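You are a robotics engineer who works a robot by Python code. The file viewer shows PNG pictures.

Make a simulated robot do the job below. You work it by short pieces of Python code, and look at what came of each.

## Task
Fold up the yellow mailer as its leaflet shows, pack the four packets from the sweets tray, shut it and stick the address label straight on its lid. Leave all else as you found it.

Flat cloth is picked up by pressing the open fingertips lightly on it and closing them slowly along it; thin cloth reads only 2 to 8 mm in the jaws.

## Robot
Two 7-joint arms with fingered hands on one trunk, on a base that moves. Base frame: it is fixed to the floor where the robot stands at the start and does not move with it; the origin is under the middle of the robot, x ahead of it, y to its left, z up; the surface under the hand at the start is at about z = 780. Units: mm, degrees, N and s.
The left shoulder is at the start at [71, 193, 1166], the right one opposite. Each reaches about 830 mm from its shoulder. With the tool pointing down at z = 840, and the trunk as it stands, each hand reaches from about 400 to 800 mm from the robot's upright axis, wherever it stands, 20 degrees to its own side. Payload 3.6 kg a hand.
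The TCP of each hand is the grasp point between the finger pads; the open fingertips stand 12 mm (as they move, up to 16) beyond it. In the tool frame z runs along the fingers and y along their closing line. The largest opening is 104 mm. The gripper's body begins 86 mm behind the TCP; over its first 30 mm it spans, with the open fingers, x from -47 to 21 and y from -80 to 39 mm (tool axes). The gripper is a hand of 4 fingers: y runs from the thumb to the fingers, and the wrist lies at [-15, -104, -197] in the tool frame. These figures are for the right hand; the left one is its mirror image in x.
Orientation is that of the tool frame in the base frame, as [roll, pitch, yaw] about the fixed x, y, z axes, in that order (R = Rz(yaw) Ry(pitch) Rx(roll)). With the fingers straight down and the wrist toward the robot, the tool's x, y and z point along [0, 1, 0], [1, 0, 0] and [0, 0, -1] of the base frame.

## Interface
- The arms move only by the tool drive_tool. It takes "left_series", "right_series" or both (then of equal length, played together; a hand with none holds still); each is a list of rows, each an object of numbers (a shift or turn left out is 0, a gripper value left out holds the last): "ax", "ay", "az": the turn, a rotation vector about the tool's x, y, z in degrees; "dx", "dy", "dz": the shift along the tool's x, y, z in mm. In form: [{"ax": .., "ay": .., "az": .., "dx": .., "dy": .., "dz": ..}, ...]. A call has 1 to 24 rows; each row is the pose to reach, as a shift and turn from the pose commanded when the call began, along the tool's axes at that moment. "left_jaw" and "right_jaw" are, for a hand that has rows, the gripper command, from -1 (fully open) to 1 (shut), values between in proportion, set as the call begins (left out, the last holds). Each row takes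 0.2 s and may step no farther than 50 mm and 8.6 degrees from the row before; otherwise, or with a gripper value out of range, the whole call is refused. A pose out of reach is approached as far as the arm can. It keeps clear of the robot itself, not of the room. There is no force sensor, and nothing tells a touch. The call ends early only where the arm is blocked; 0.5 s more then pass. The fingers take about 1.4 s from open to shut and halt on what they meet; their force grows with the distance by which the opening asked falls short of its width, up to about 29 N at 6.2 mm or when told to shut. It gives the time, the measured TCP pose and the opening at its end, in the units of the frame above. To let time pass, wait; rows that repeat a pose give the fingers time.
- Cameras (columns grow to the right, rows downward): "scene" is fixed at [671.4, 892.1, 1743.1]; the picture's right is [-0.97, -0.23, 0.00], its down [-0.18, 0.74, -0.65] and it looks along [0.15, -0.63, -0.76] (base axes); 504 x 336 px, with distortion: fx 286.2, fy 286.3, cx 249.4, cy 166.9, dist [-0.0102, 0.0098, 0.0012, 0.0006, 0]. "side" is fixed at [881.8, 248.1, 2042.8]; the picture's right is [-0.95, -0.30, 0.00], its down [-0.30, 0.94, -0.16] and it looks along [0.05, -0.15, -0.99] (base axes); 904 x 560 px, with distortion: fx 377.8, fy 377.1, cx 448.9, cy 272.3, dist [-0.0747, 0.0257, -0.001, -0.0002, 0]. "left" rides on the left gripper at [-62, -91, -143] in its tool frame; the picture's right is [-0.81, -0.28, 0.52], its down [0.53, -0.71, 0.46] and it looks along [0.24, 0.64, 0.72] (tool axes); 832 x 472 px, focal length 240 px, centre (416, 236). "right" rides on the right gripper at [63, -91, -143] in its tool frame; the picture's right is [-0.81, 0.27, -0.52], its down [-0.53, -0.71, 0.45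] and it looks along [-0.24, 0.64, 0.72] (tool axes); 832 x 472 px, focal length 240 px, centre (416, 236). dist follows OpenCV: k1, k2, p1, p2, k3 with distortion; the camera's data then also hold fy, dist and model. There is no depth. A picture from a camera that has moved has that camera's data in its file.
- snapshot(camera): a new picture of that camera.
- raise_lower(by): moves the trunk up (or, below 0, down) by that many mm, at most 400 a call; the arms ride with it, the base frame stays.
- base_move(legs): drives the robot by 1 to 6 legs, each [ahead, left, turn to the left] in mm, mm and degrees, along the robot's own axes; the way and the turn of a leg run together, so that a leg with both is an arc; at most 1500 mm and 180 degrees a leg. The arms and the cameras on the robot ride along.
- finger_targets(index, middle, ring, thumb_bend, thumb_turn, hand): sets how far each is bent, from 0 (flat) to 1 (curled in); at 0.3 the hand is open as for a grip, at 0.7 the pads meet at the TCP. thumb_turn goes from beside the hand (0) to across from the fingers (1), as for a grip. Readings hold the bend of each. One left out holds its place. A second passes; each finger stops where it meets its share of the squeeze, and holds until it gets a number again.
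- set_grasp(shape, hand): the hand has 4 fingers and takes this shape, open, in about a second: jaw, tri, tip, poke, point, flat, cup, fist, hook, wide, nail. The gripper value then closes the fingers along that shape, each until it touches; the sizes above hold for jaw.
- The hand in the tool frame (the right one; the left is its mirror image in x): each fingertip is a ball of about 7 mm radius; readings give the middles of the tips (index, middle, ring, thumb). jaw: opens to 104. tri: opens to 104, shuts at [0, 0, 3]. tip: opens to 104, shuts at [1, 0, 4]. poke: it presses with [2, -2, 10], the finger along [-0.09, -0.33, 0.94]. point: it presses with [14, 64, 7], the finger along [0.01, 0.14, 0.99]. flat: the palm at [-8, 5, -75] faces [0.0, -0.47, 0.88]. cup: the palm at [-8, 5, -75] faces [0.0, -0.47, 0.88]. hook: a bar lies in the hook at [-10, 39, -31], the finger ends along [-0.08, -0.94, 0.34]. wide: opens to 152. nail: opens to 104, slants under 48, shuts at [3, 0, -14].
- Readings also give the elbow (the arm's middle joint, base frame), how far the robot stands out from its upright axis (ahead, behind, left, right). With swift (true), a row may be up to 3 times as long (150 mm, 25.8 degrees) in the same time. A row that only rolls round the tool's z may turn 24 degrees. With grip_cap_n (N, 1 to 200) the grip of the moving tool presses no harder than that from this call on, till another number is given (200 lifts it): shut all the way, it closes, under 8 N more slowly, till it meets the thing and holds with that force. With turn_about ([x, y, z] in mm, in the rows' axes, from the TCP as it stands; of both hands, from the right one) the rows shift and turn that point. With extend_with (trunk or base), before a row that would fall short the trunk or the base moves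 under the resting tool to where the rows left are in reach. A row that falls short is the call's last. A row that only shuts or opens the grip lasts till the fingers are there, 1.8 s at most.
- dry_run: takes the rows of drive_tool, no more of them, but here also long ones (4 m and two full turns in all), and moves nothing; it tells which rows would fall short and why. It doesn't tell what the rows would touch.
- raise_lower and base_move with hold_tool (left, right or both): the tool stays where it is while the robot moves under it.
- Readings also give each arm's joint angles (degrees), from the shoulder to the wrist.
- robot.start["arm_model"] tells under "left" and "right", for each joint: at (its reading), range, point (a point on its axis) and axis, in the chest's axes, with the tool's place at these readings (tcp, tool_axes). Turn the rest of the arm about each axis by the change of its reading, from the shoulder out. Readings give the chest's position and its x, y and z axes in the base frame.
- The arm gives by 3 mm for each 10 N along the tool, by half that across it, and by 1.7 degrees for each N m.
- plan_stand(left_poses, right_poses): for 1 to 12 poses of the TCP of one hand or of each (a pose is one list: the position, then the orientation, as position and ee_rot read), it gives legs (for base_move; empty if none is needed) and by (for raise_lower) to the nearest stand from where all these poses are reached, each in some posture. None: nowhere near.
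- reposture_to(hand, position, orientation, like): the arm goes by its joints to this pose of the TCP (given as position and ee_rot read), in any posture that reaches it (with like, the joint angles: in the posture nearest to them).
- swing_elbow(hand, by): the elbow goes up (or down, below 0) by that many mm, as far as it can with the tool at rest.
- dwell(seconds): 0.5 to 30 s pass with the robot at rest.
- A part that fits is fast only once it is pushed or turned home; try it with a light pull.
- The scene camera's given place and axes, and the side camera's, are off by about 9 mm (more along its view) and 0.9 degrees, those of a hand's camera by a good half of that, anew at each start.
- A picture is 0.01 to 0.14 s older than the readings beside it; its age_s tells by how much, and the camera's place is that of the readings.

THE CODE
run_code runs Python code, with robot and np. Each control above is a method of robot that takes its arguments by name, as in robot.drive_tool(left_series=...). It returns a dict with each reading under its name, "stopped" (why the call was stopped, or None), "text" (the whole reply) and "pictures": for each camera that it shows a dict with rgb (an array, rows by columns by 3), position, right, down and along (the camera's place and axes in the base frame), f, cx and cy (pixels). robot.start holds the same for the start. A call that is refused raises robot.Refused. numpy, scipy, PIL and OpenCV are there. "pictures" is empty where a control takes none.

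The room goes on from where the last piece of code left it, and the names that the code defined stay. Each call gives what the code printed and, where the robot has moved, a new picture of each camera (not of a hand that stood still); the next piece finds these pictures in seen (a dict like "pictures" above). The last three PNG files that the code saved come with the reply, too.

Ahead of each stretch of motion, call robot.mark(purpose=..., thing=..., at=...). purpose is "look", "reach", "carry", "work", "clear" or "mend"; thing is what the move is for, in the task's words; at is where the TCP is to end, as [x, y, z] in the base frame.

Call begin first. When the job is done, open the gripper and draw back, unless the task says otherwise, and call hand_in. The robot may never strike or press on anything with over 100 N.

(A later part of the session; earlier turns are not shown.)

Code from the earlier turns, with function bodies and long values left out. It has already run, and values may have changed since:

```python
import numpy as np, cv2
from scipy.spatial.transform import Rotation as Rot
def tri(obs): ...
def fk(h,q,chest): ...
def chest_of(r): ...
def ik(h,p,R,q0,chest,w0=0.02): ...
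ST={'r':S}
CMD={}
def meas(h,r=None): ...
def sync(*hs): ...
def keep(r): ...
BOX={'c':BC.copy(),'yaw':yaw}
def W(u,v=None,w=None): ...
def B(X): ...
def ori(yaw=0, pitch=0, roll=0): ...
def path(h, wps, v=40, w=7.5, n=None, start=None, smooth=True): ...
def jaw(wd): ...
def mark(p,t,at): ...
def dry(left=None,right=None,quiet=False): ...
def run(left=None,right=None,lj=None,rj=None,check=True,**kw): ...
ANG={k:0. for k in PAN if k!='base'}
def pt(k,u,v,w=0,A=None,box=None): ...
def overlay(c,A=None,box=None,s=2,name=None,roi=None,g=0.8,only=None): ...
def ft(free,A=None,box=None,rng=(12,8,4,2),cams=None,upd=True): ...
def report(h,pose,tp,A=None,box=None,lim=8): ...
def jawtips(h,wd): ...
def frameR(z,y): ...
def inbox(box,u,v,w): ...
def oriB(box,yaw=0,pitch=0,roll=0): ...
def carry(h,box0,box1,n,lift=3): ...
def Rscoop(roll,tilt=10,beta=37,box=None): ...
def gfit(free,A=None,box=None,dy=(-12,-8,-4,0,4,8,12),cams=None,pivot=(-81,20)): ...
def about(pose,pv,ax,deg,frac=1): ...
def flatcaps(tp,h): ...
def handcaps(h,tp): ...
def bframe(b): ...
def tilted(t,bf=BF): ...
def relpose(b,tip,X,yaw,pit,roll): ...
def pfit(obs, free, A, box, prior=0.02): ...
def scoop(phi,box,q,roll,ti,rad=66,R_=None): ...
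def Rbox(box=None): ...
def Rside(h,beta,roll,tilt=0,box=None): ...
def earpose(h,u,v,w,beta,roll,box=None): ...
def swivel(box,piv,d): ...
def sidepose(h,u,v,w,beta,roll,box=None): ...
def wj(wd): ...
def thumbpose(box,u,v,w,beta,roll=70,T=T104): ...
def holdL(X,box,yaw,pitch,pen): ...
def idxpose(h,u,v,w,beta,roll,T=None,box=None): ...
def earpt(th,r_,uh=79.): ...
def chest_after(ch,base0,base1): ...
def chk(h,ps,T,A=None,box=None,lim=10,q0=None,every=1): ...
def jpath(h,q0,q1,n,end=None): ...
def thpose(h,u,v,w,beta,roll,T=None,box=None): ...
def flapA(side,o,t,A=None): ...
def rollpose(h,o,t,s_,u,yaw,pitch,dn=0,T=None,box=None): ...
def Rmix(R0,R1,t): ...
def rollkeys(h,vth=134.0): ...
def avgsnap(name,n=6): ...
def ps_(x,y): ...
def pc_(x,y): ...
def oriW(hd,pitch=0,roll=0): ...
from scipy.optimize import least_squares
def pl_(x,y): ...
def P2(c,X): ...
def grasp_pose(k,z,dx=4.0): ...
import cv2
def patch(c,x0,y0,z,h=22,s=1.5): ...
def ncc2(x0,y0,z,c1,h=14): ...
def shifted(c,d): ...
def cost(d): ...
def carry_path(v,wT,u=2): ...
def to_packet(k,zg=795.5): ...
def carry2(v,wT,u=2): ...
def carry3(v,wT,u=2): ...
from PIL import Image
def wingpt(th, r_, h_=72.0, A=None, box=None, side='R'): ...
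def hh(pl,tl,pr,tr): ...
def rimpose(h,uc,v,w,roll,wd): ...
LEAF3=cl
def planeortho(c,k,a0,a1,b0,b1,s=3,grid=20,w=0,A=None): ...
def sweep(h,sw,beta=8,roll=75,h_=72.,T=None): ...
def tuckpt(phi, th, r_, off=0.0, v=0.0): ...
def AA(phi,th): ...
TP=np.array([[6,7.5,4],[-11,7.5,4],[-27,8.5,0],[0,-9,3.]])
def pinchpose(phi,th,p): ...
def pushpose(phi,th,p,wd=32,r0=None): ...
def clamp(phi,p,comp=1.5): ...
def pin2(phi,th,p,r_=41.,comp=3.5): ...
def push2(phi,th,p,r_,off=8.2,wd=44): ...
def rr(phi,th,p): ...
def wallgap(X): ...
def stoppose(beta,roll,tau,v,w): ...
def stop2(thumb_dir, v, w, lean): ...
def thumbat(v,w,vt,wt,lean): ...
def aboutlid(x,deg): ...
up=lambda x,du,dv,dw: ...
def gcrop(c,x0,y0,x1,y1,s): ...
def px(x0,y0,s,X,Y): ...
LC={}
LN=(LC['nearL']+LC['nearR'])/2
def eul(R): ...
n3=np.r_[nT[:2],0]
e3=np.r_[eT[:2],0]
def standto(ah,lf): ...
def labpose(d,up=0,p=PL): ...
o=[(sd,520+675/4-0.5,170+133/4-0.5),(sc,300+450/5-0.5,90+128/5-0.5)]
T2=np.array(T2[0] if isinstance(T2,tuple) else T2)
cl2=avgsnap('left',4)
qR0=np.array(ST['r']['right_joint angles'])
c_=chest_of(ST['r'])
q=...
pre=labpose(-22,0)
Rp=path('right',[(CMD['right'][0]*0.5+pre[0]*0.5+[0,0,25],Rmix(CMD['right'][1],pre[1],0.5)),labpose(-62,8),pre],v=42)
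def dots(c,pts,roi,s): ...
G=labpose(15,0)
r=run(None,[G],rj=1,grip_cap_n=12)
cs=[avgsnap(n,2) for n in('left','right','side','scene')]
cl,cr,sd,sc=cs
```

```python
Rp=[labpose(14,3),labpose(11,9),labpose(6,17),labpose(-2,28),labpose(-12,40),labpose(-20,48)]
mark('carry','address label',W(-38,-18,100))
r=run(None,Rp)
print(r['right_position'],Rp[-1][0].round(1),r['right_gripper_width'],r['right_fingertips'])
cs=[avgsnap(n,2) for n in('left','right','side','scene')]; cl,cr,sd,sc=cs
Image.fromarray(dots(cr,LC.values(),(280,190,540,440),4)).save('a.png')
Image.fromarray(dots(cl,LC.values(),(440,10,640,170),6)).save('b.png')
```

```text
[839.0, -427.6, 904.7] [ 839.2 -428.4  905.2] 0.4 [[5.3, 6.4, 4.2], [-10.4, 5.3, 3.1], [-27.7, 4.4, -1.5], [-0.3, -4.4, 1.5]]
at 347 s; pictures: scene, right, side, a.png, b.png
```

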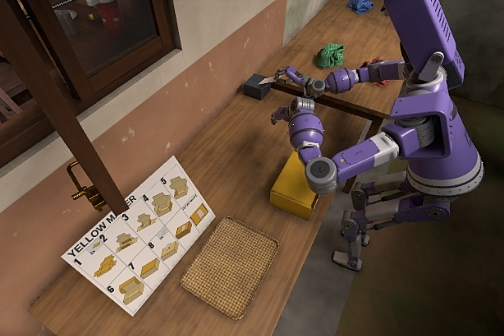

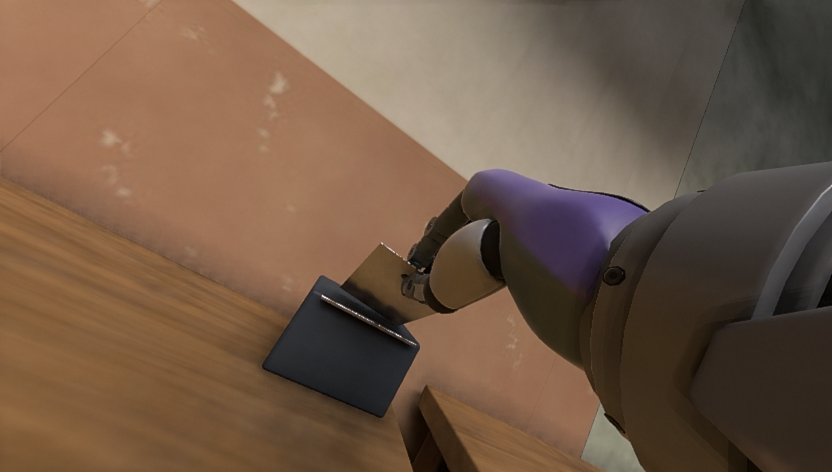

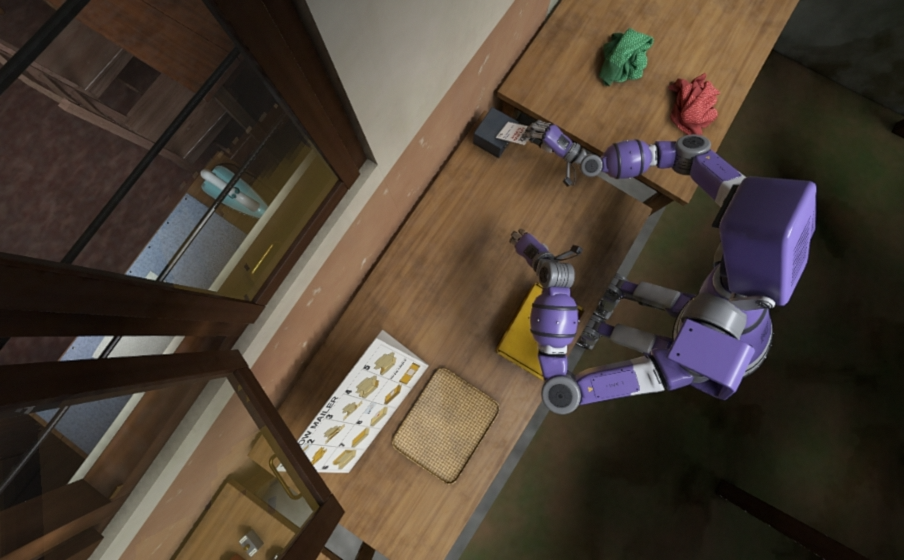

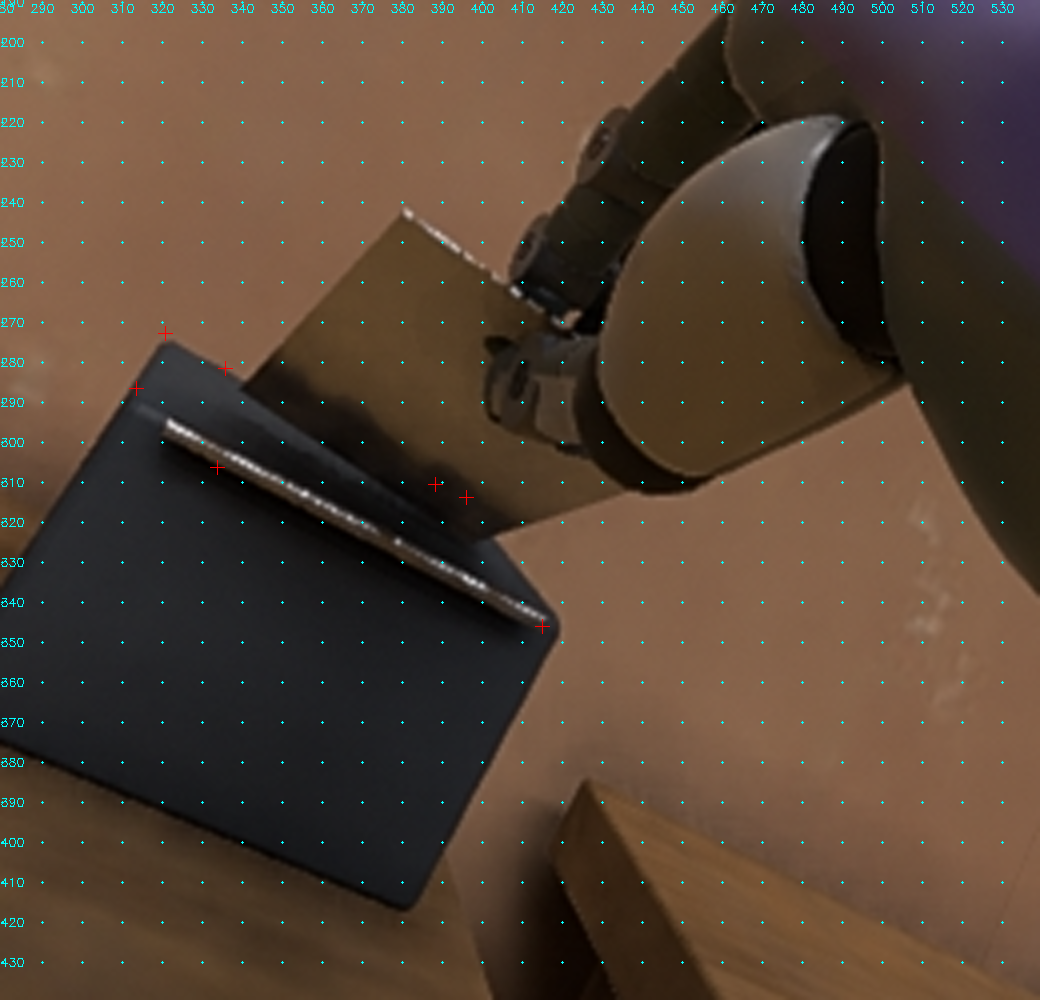

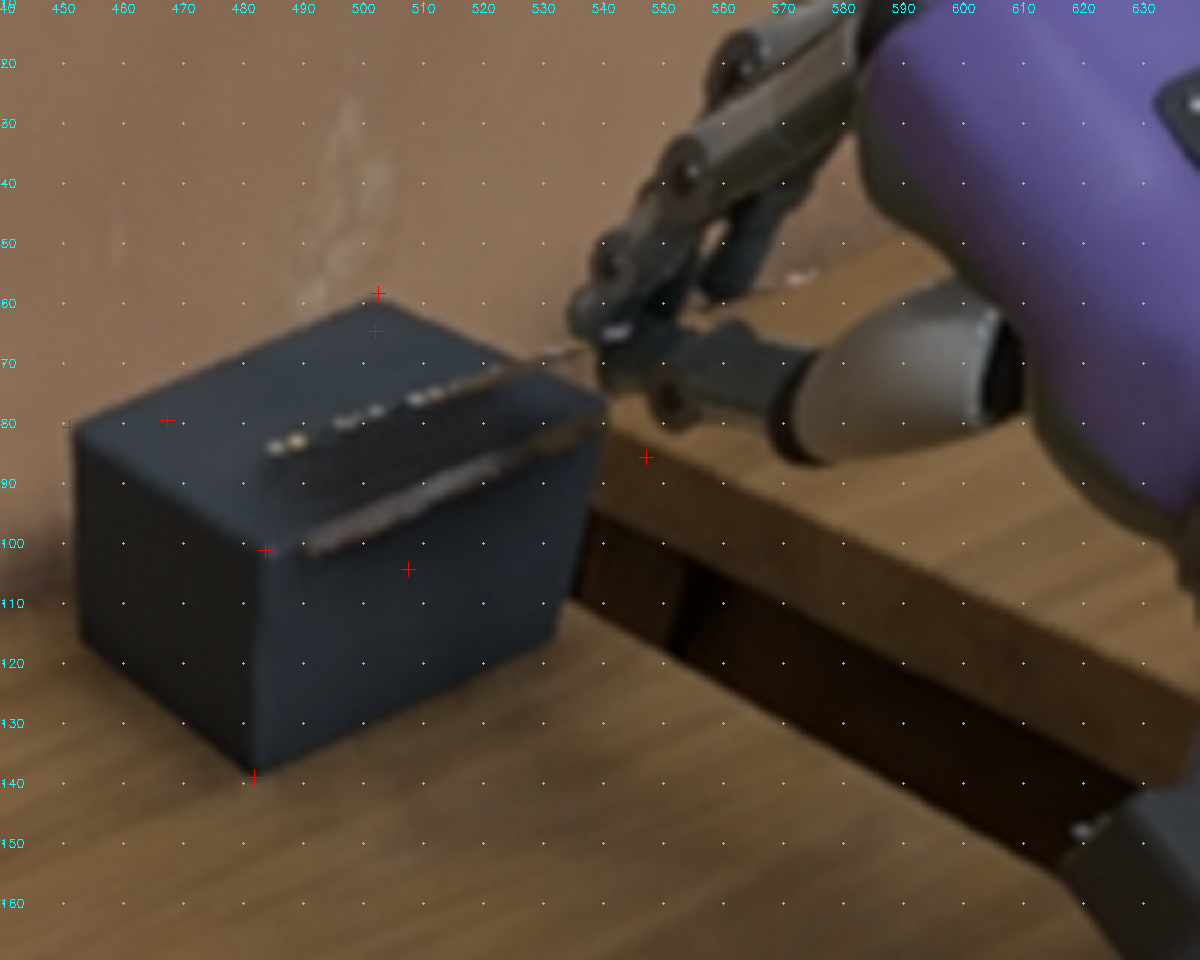

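```python
b0_=tuple(ST['r']['robot x, y, heading']); ch0=chest_of(ST['r'])
qR0=np.array(ST['r']['right_joint angles']); qL0=np.array(ST['r']['left_joint angles'])
print(B(pt('lid',163.7,0)),B(pt('lid',322.5,0)))
for ah,lf in [(-150,290),(-170,300),(-170,340),(-130,300)]:
    b1=standto(ah,lf); ch=chest_after(ch0,b0_,b1); dv=np.r_[np.array(b1[:2])-b0_[:2],0]
    RC=(W(-50,-18,185)-dv,ori(0,62)); LCp=(W(50,50,175)-dv,ori(-90))
    q=qR0.copy()
    for x in path('right',[RC],v=30): q,e1,e2=ik('right',x[0],x[1],q,ch0)
    qa=q.copy(); q,e3_,_=ik('right',W(-38,-18,102),ori(0,45),q,ch)
    ql=qL0.copy()
    for x in path('left',[LCp],v=30): ql,e4,e2=ik('left',x[0],x[1],ql,ch0)
    qb=ql.copy(); ql,e5,_=ik('left',W(52,-18,94),ori(-90),ql,ch)
    print((ah,lf),'R',qa.round(),round(e1,1),q.round(),round(e3_,1),'L',qb.round(),round(e4,1),ql.round(),round(e5,1))
print('hands',hh((W(52,-18,94),ori(-90)),jawtips('left',36),(W(-38,-18,102),ori(0,45)),TP))
for p in (40,45,50,55): print(p,report('right',(W(-38,-18,102),ori(0,p)),TP,lim=14))
```

```text
[8.71415711e+01 4.21785057e-14 8.24716382e+01] [-7.16449235e+01  4.15933327e-14  8.04006157e+01]
(-150, 290) R [ 56.  31. -80. 133. -65. -86.  76.] 0.0 [ 54.  31. -76. 128. -48. -84.  77.] 0.0 L [100.  31. -63.  82.  97. -77. -43.] 0.0 [ 95.  21. -68.  75.  90. -68. -44.] 0.0
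(-170, 300) R [ 58.  33. -78. 132. -61. -84.  78.] 0.0 [ 56.  32. -75. 126. -45. -82.  79.] 0.0 L [102.  27. -63.  75.  97. -78. -46.] 0.0 [ 96.  17. -68.  67.  91. -69. -48.] 0.0
(-170, 340) R [ 57.  42. -76. 136. -60. -81.  82.] 0.0 [ 56.  41. -74. 130. -43. -79.  82.] 0.0 L [103.  22. -65.  73.  95. -76. -43.] 0.0 [ 97.  11. -69.  62.  90. -68. -46.] 0.0
(-130, 300) R [ 53.  33. -81. 137. -68. -86.  75.] 0.0 [ 52.  33. -77. 131. -50. -85.  77.] 0.0 L [100.  33. -64.  88.  96. -75. -39.] 0.0 [ 94.  22. -69.  81.  89. -67. -39.] 0.0
hands 59.5352678409692
40 th-F:13 th-lid:4 th-tuck:8
45 th-F:10 th-lid:4 th-tuck:7
50 th-F:7 th-lid:2 th-tuck:5
55 th-F:3 th-lid:0 th-tuck:2
at 347 s; pictures: none, as the robot has not moved
```

```python
b1=standto(-150,290); dv=np.r_[np.array(b1[:2])-b0_[:2],0]
RC=(W(-50,-18,185)-dv,ori(0,62)); LCp=(W(50,55,175)-dv,ori(-90))
Rp=path('right',[labpose(-35,75,62),labpose(-75,100,63),RC],v=36)
Lp=path('left',[LCp],n=max(len(Rp),14),w=8.2)
Rp=path('right',[labpose(-35,75,62),labpose(-75,100,63),RC],n=len(Lp))
print(len(Lp),len(Rp),[round(hh(a_,jawtips('left',60),b_,TP)) for a_,b_ in zip(Lp,Rp)])
print(set(sum([report('left',x,jawtips('left',60),lim=25).split() for x in Lp],[])))
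mark('carry','address label',W(-38,-18,102))
r=run(Lp,Rp) if False else None
ok,t=dry(Lp,Rp)
# the label's corners along the carry, against the left hand
def labcorn(x,tilt=0):
    return np.array([x[0]+x[1]@np.array([a_,-0.05*b_,b_]) for a_ in(-39,39) for b_ in(-12,50,105)])
S_,Rr,N_=handcaps('left',jawtips('left',60))
print([round((np.linalg.norm(labcorn(b_)[:,None]-(a_[0]+S_@a_[1].T)[None],axis=2)-Rr).min()) for a_,b_ in zip(Lp,Rp)])
```

```text
14 14 [204, 201, 202, 191, 179, 171, 165, 138, 113, 92, 76, 68, 70, 74]
set()
every row is in reach
left fingertips at the last pose, as now bent (base frame): [[737.0, -169.0, 954.0], [754.0, -174.0, 953.0], [769.0, -178.0, 956.0], [771.0, -56.0, 955.0]]
right fingertips at the last pose, as now bent (base frame): [[650.0, -157.0, 970.0], [645.0, -172.0, 969.0], [637.0, -188.0, 970.0], [642.0, -161.0, 961.0]]
[284, 269, 254, 227, 196, 167, 138, 113, 91, 66, 44, 32, 33, 33]
at 347 s; pictures: scene, side
```

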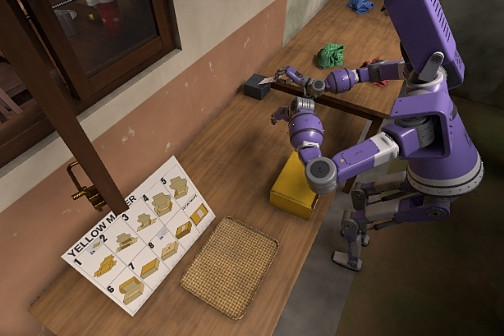

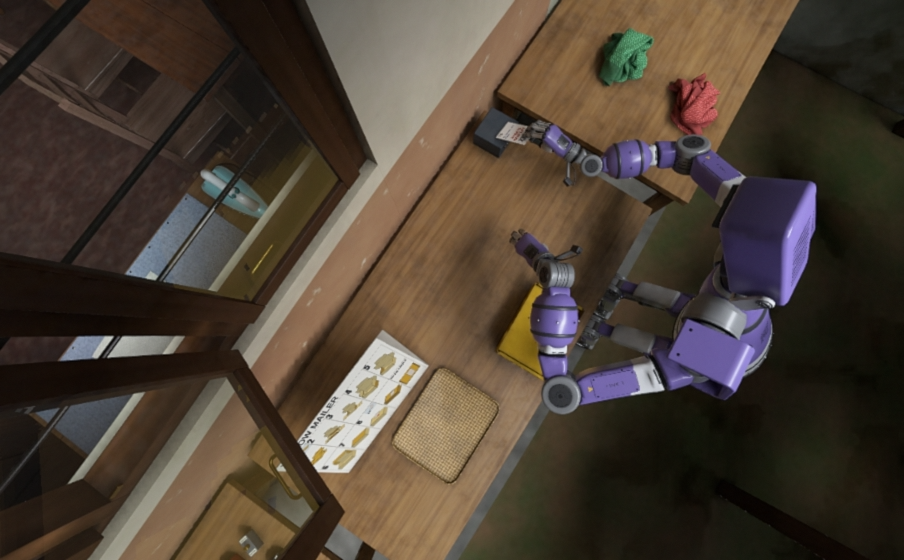

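```python
r=run(Lp,Rp,lj=jaw(36))
print(r['right_position'],r['right_gripper_width'],r['right_fingertips'],r['right_elbow'],r['left_gripper_width'],r['left_fingertips'])
cs=[avgsnap(n,3) for n in('left','right','side','scene')]; cl,cr,sd,sc=cs
Image.fromarray(gcrop(cr,320,220,480,360,8)).save('a.png')
Image.fromarray(gcrop(cl,330,120,600,380,4)).save('b.png')
```

```text
[642.6, -162.0, 965.8] 0.0 [[6.9, 4.9, 3.4], [-10.7, 5.2, 2.5], [-27.7, 4.4, -1.5], [0.6, -5.4, 1.2]] [327.4, -390.6, 915.8] 35.1 [[-5.9, 24.4, 4.0], [10.3, 25.4, 4.2], [27.1, 25.3, 0.8], [0.2, -25.7, 3.7]]
at 350 s; pictures: scene, right, left, side, a.png, b.png
```

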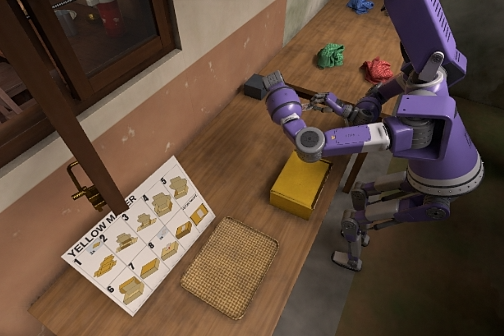

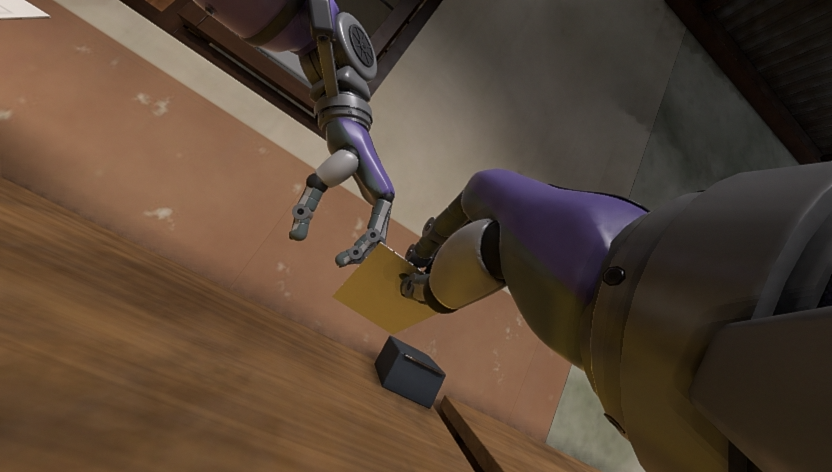

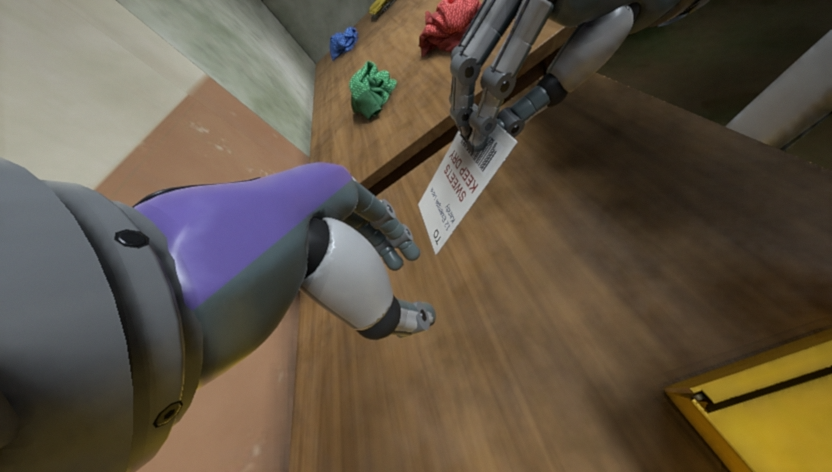

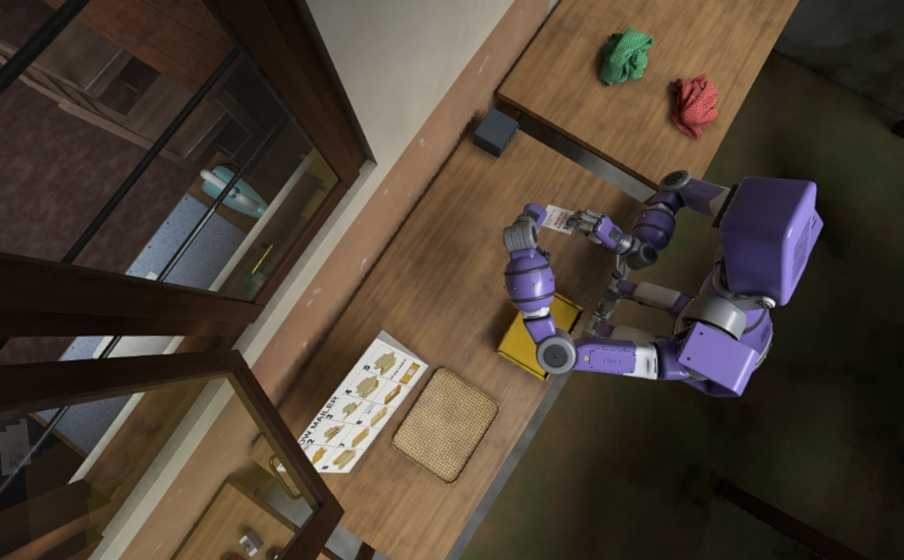

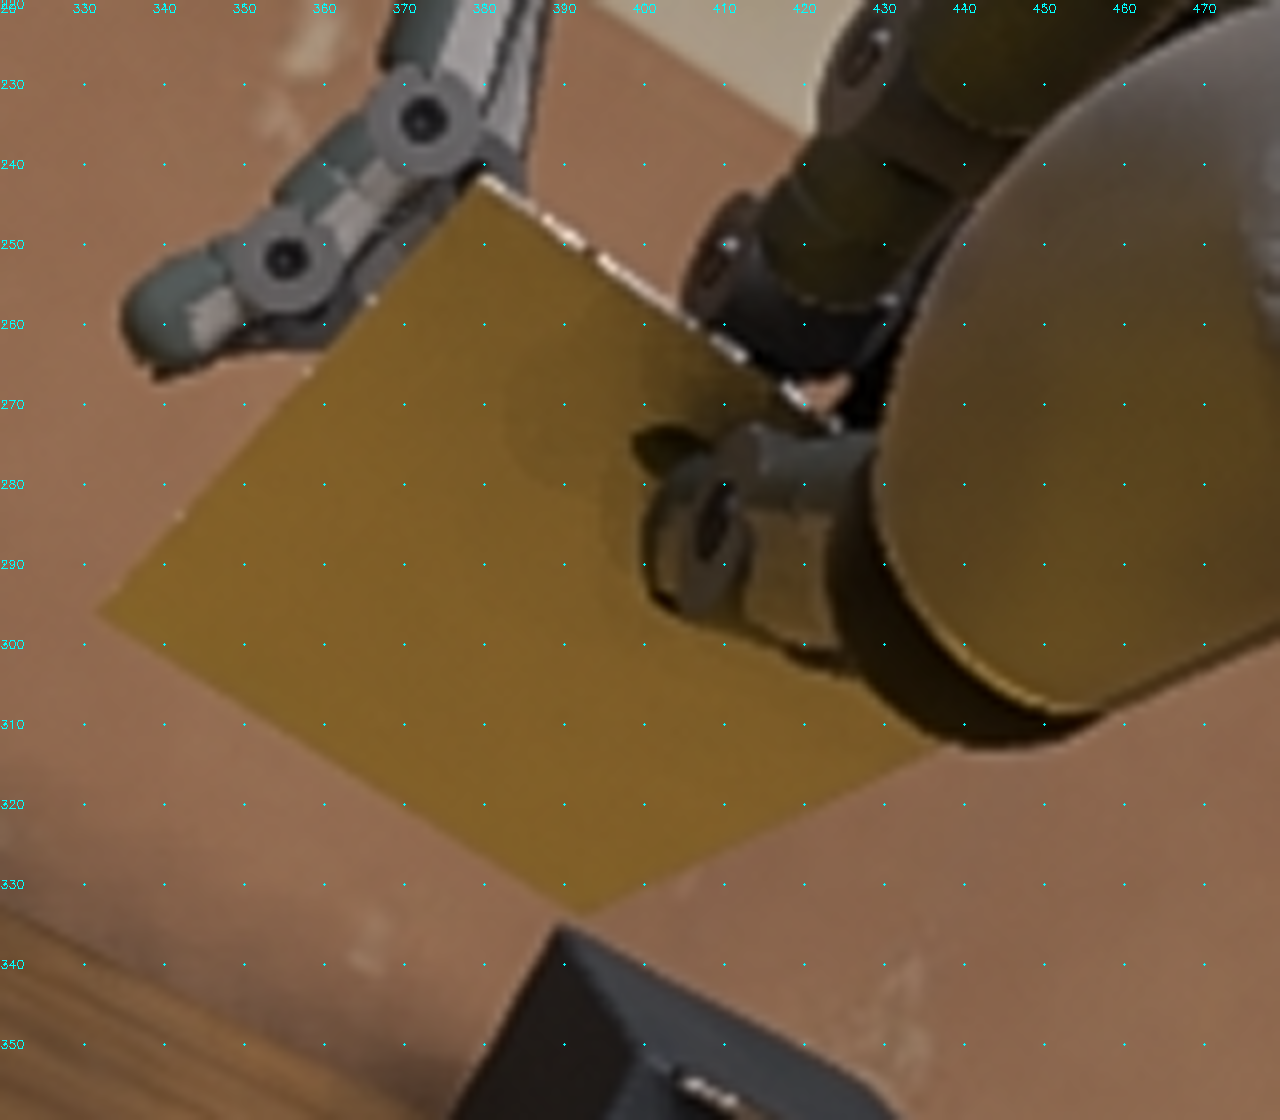

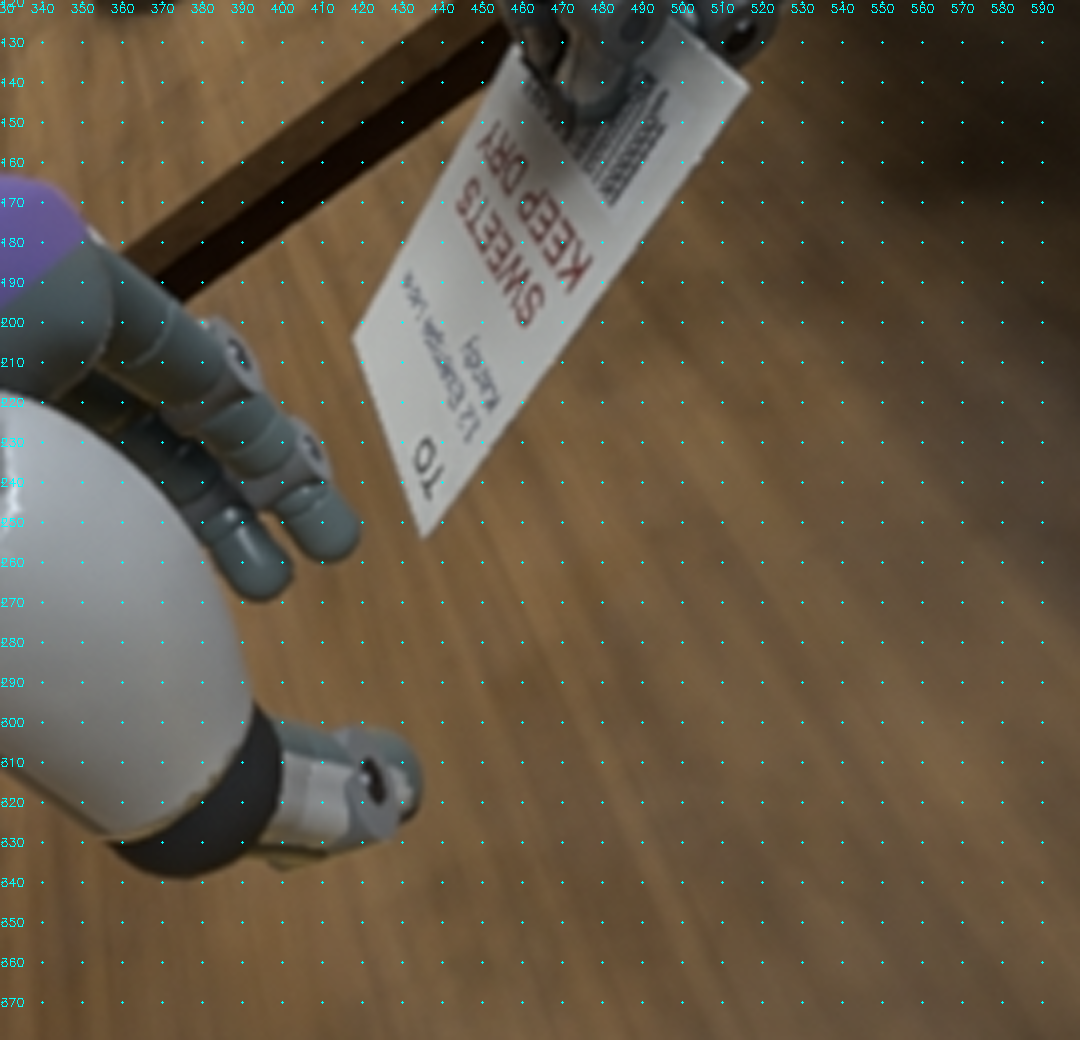

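```python
def labfit(obs,pm,Rm,x0=None,size=None):
    # label corners (farL,farR,nearR,nearL) from picture points; pose in the right tool frame
    def cor(x):
        l,w=(size or x[6:8]); Q=Rot.from_rotvec(x[3:6]).as_matrix()
        return x[:3]+np.array([[w/2,0,l],[-w/2,0,l],[-w/2,0,0],[w/2,0,0]])@Q.T
    def f(x):
        X=pm+cor(x)@Rm.T
        return np.r_[np.concatenate([np.array(P2(c,X[i]))-[u,v] for c,i,u,v in obs]),(x[6]-116)*0.3,(x[7]-77)*0.3]
    s=least_squares(f,np.r_[0,0,-12,0,0,0,116,77.] if x0 is None else x0)
    print('res',np.round(s.fun,1)); return s.x,cor(s.x)
pm,Rm=meas('right')
obs=[(cr,0,*px(320,220,8,95,611)),(cr,1,*px(320,220,8,588,918)),(cr,3,*px(320,220,8,480,177)),(cl,0,*px(330,120,4,423,540)),(cl,1,*px(330,120,4,351,340)),(cl,3,*px(330,120,4,750,90))]
LX,LT=labfit(obs,pm,Rm); print(LX[:3].round(1),np.degrees(LX[3:6]).round(1),LX[6:].round(1)); print(LT.round(1)); print(B(pm+LT@Rm.T+dv).round(1))
r=keep(robot.base_move(legs=[[-150,290,0]])); sync()
print(r['stopped'],r['robot x, y, heading'],B(r['right_position']).round(1),B(r['left_position']).round(1))
cs=[avgsnap(n,3) for n in('left','right','side','scene')]; cl,cr,sd,sc=cs
a,b=ft(['x','y','yaw','B','F'],rng=(6,4,2),upd=False)
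overlay(cl,a,b,s=2,name='a.png',roi=(280,0,832,472),only=['lid','sL','sR','F'])
```

```text
res [ 0.4  0.1  0.1 -0.2  0.6 -0.1 -0.   0.7  0.3 -0.2  0.2  0.4 -0.4  0. ]
[ -0.2   0.2 -12.8] [3.6 0.  3.9] [114.8  77.1]
[[ 38.6  -4.2 101.9]
 [-38.3  -9.5 101.8]
 [-38.6  -2.4 -12.8]
 [ 38.3   2.9 -12.7]]
[[ 39.4  19.6 132.8]
 [ 36.4 -57.3 128.3]
 [-61.9 -57.1 187.6]
 [-58.9  19.8 192.2]]
None [145.8, 303.0, -15.5] [-47.8 -17.1 183.2] [ 52.2  56.4 174.8]
n [132, 155, 199, 158] med 0.57 c [624.5 162.1 782. ] yaw -13.68 x=0.1(0.4) y=-1.1(0.1) yaw=-0.0(0.1) B=85.4(0.4) F=87.4(0.3)
at 354 s; pictures: scene, right, left, side, a.png
```

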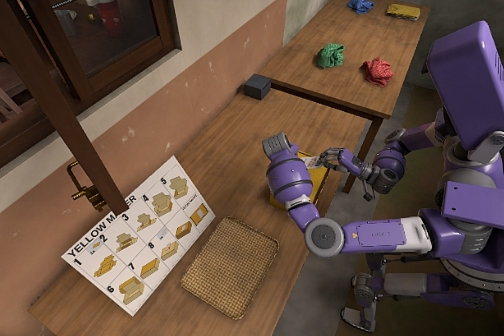

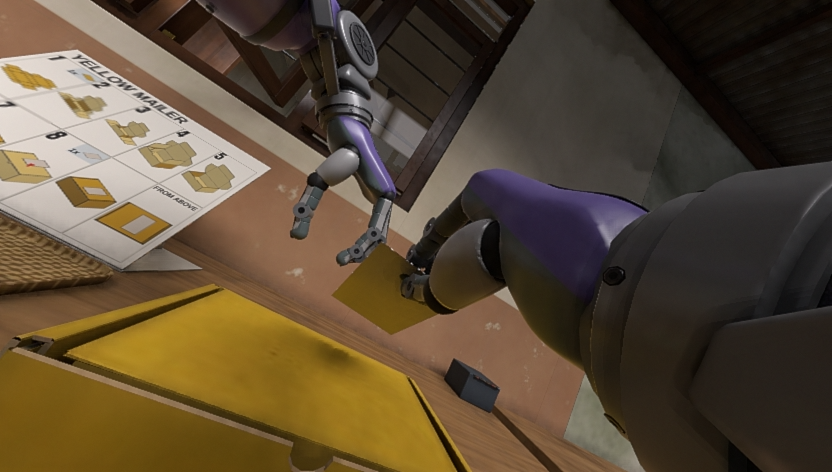

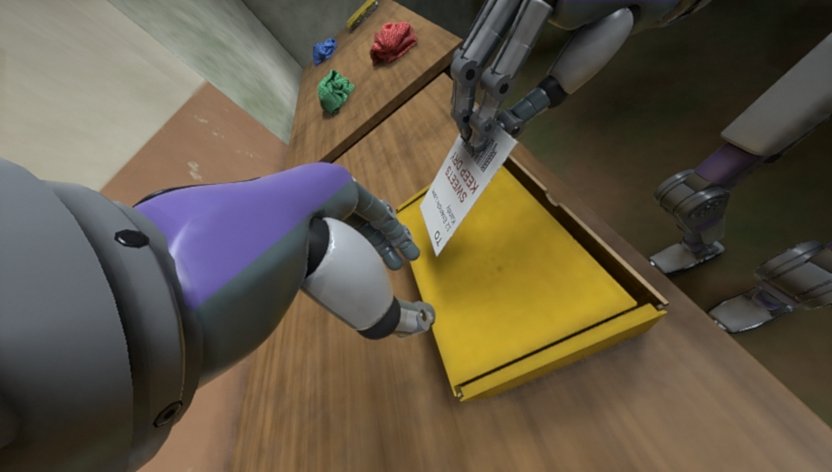

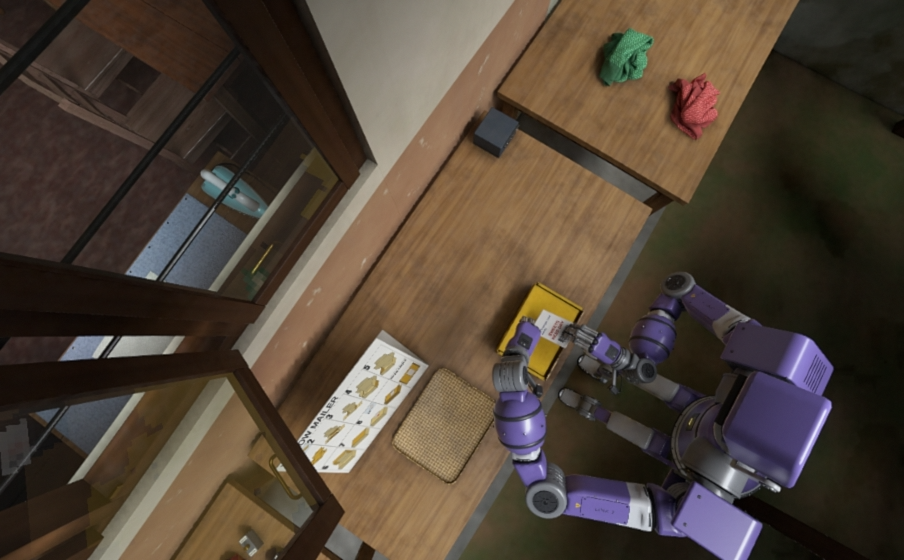

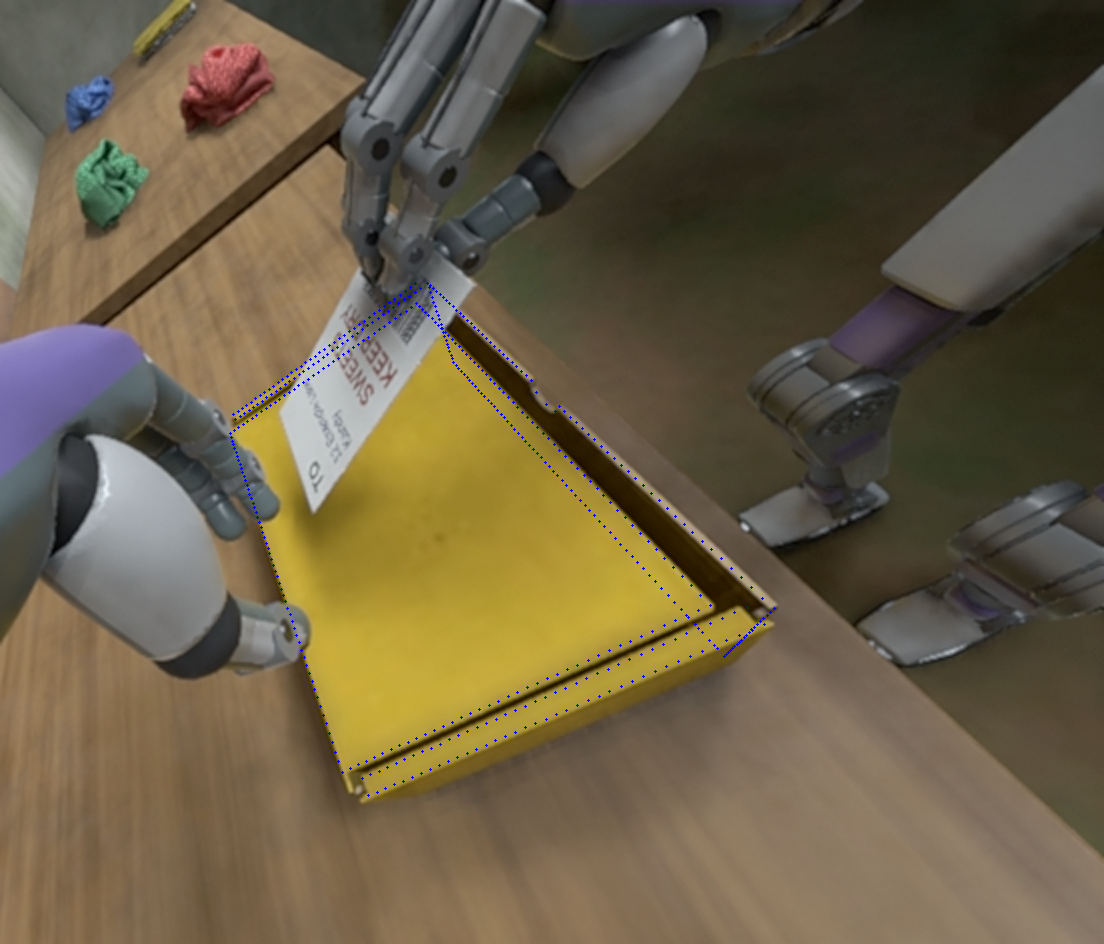

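```python
BOX.update(b); ANG.update(a)
Image.fromarray(gcrop(LEAF3,80,75,230,190,9)).save('a.png')
pm,Rm=meas('right')
Image.fromarray(dots(cr,pm+LT@Rm.T,(320,220,480,360),6)).save('b.png')
Image.fromarray(dots(cl,pm+LT@Rm.T,(390,110,550,280),6)).save('c.png')
print(B(pm+LT@Rm.T).round(1))
```

```text
[[ 40.1  21.3 131.2]
 [ 36.7 -55.6 126.9]
 [-61.  -54.6 187.3]
 [-57.6  22.2 191.6]]
at 354 s; pictures: a.png, b.png, c.png
```

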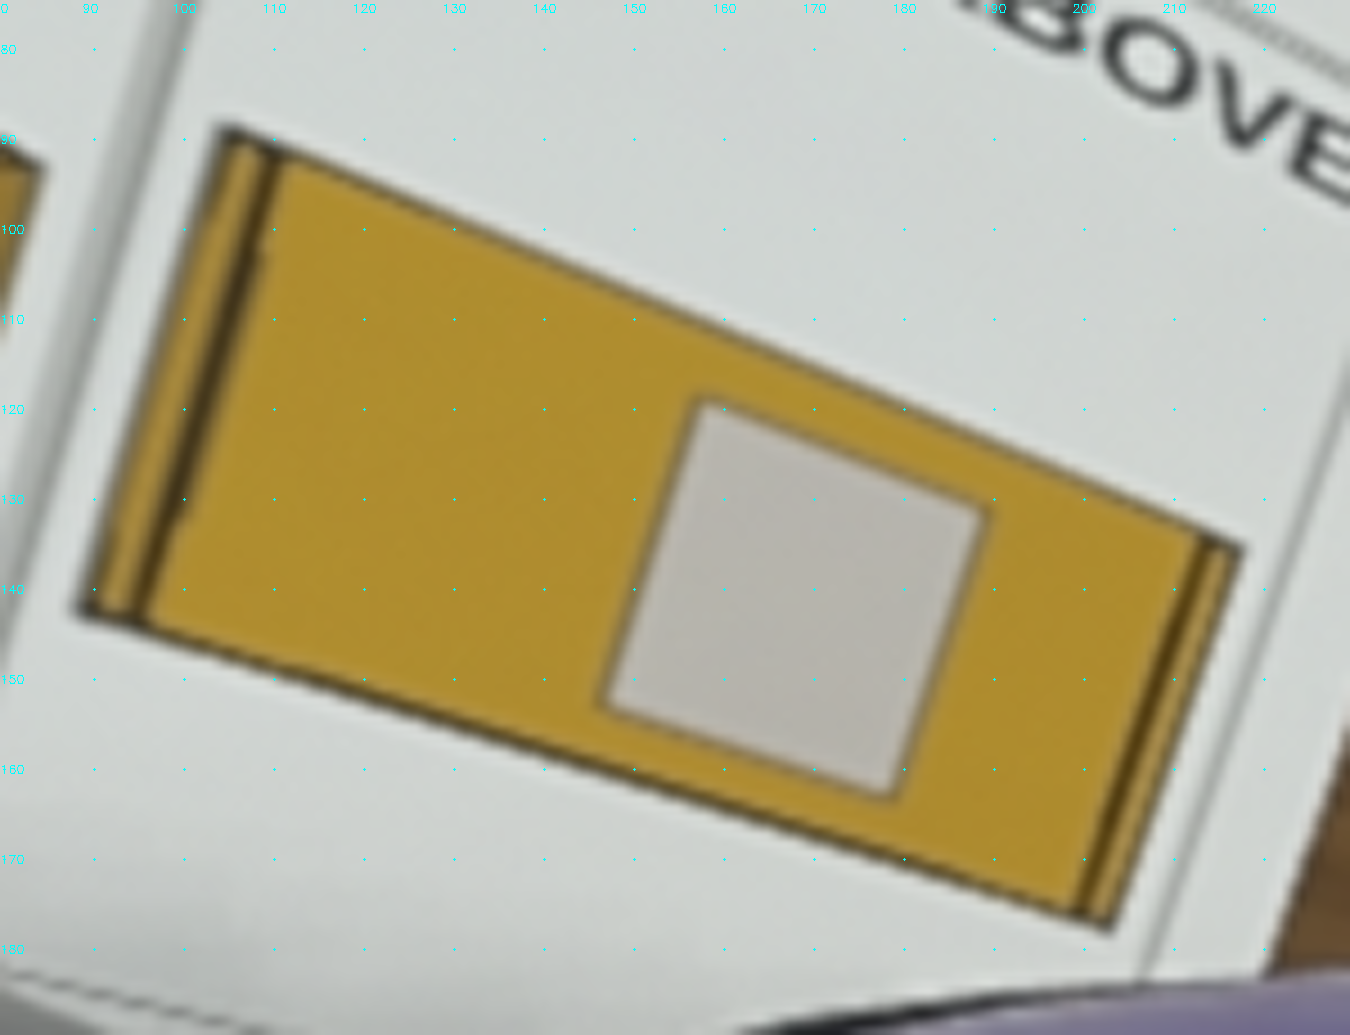

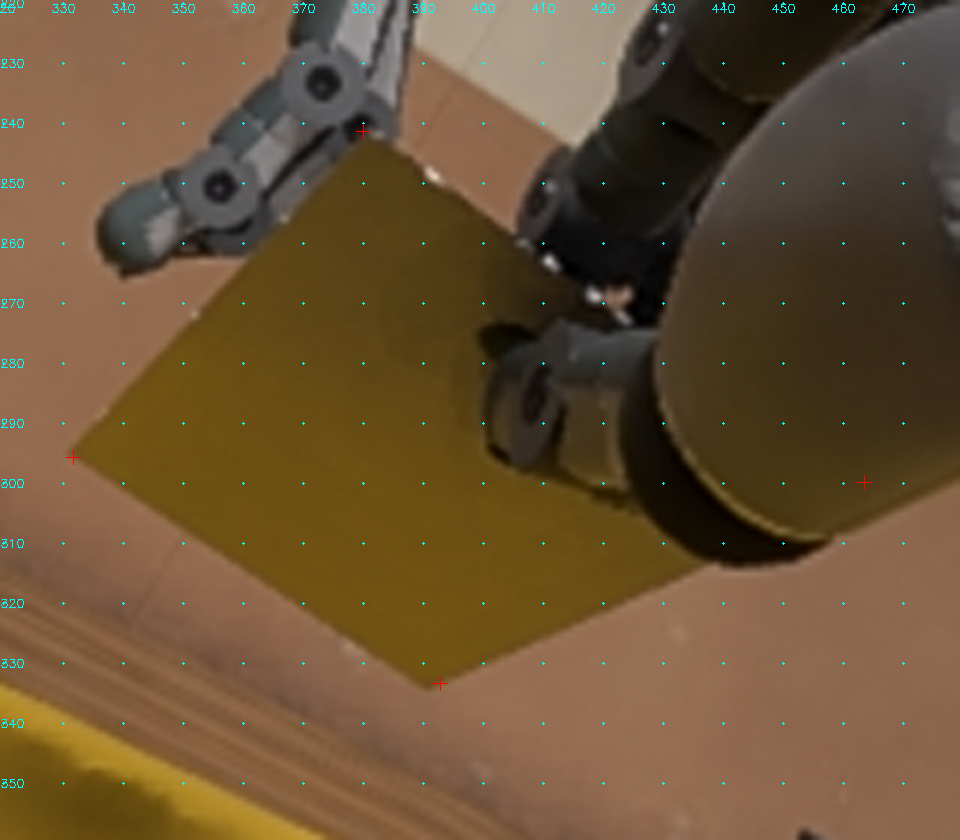

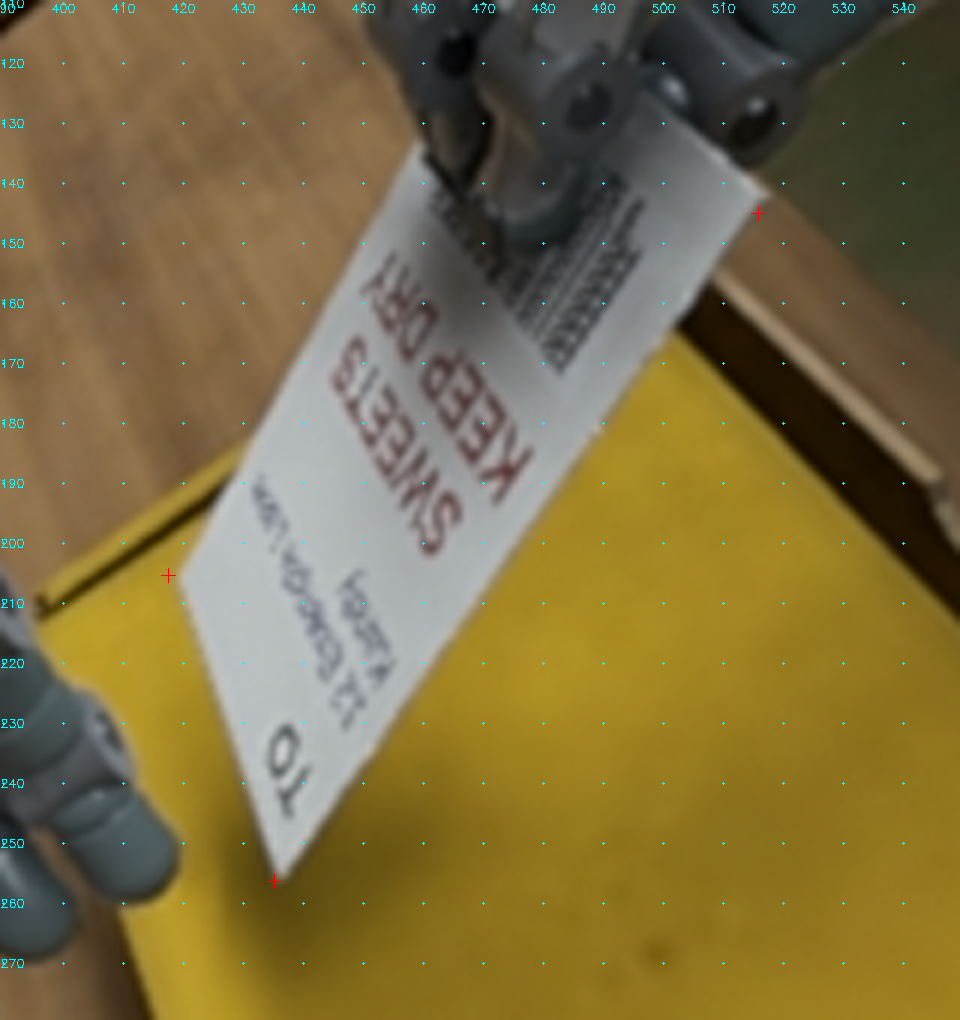

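```python
Hm=cv2.getPerspectiveTransform(np.float32([[222,126],[1243,548],[1112,930],[80,615]]),np.float32([[82,126],[82,-126],[-82,-126],[-82,126]]))
Lq=cv2.perspectiveTransform(np.float32([[[700,395],[990,513],[895,800],[600,707]]]),Hm)[0]; print(Lq.round(1),Lq.mean(0).round(1))
Hq=cv2.perspectiveTransform(np.float32([[[280,150],[1200,533],[1078,918],[145,630]]]),Hm)[0]; print('lid',Hq.round(1))
# lid height from the hand cameras: front-left corner of the lid
Image.fromarray(gcrop(cr,40,270,260,390,6)).save('a.png'); Image.fromarray(gcrop(cl,430,270,680,410,5)).save('b.png')
```

```text
[[ 58.7  17.6]
 [ 57.7 -57.6]
 [-58.2 -57.6]
 [-58.7  17.9]] [ -0.2 -19.9]
lid [[  82.   114.5]
 [  81.  -113. ]
 [ -81.4 -115.5]
 [ -80.5  113.5]]
at 354 s; pictures: a.png, b.png
```

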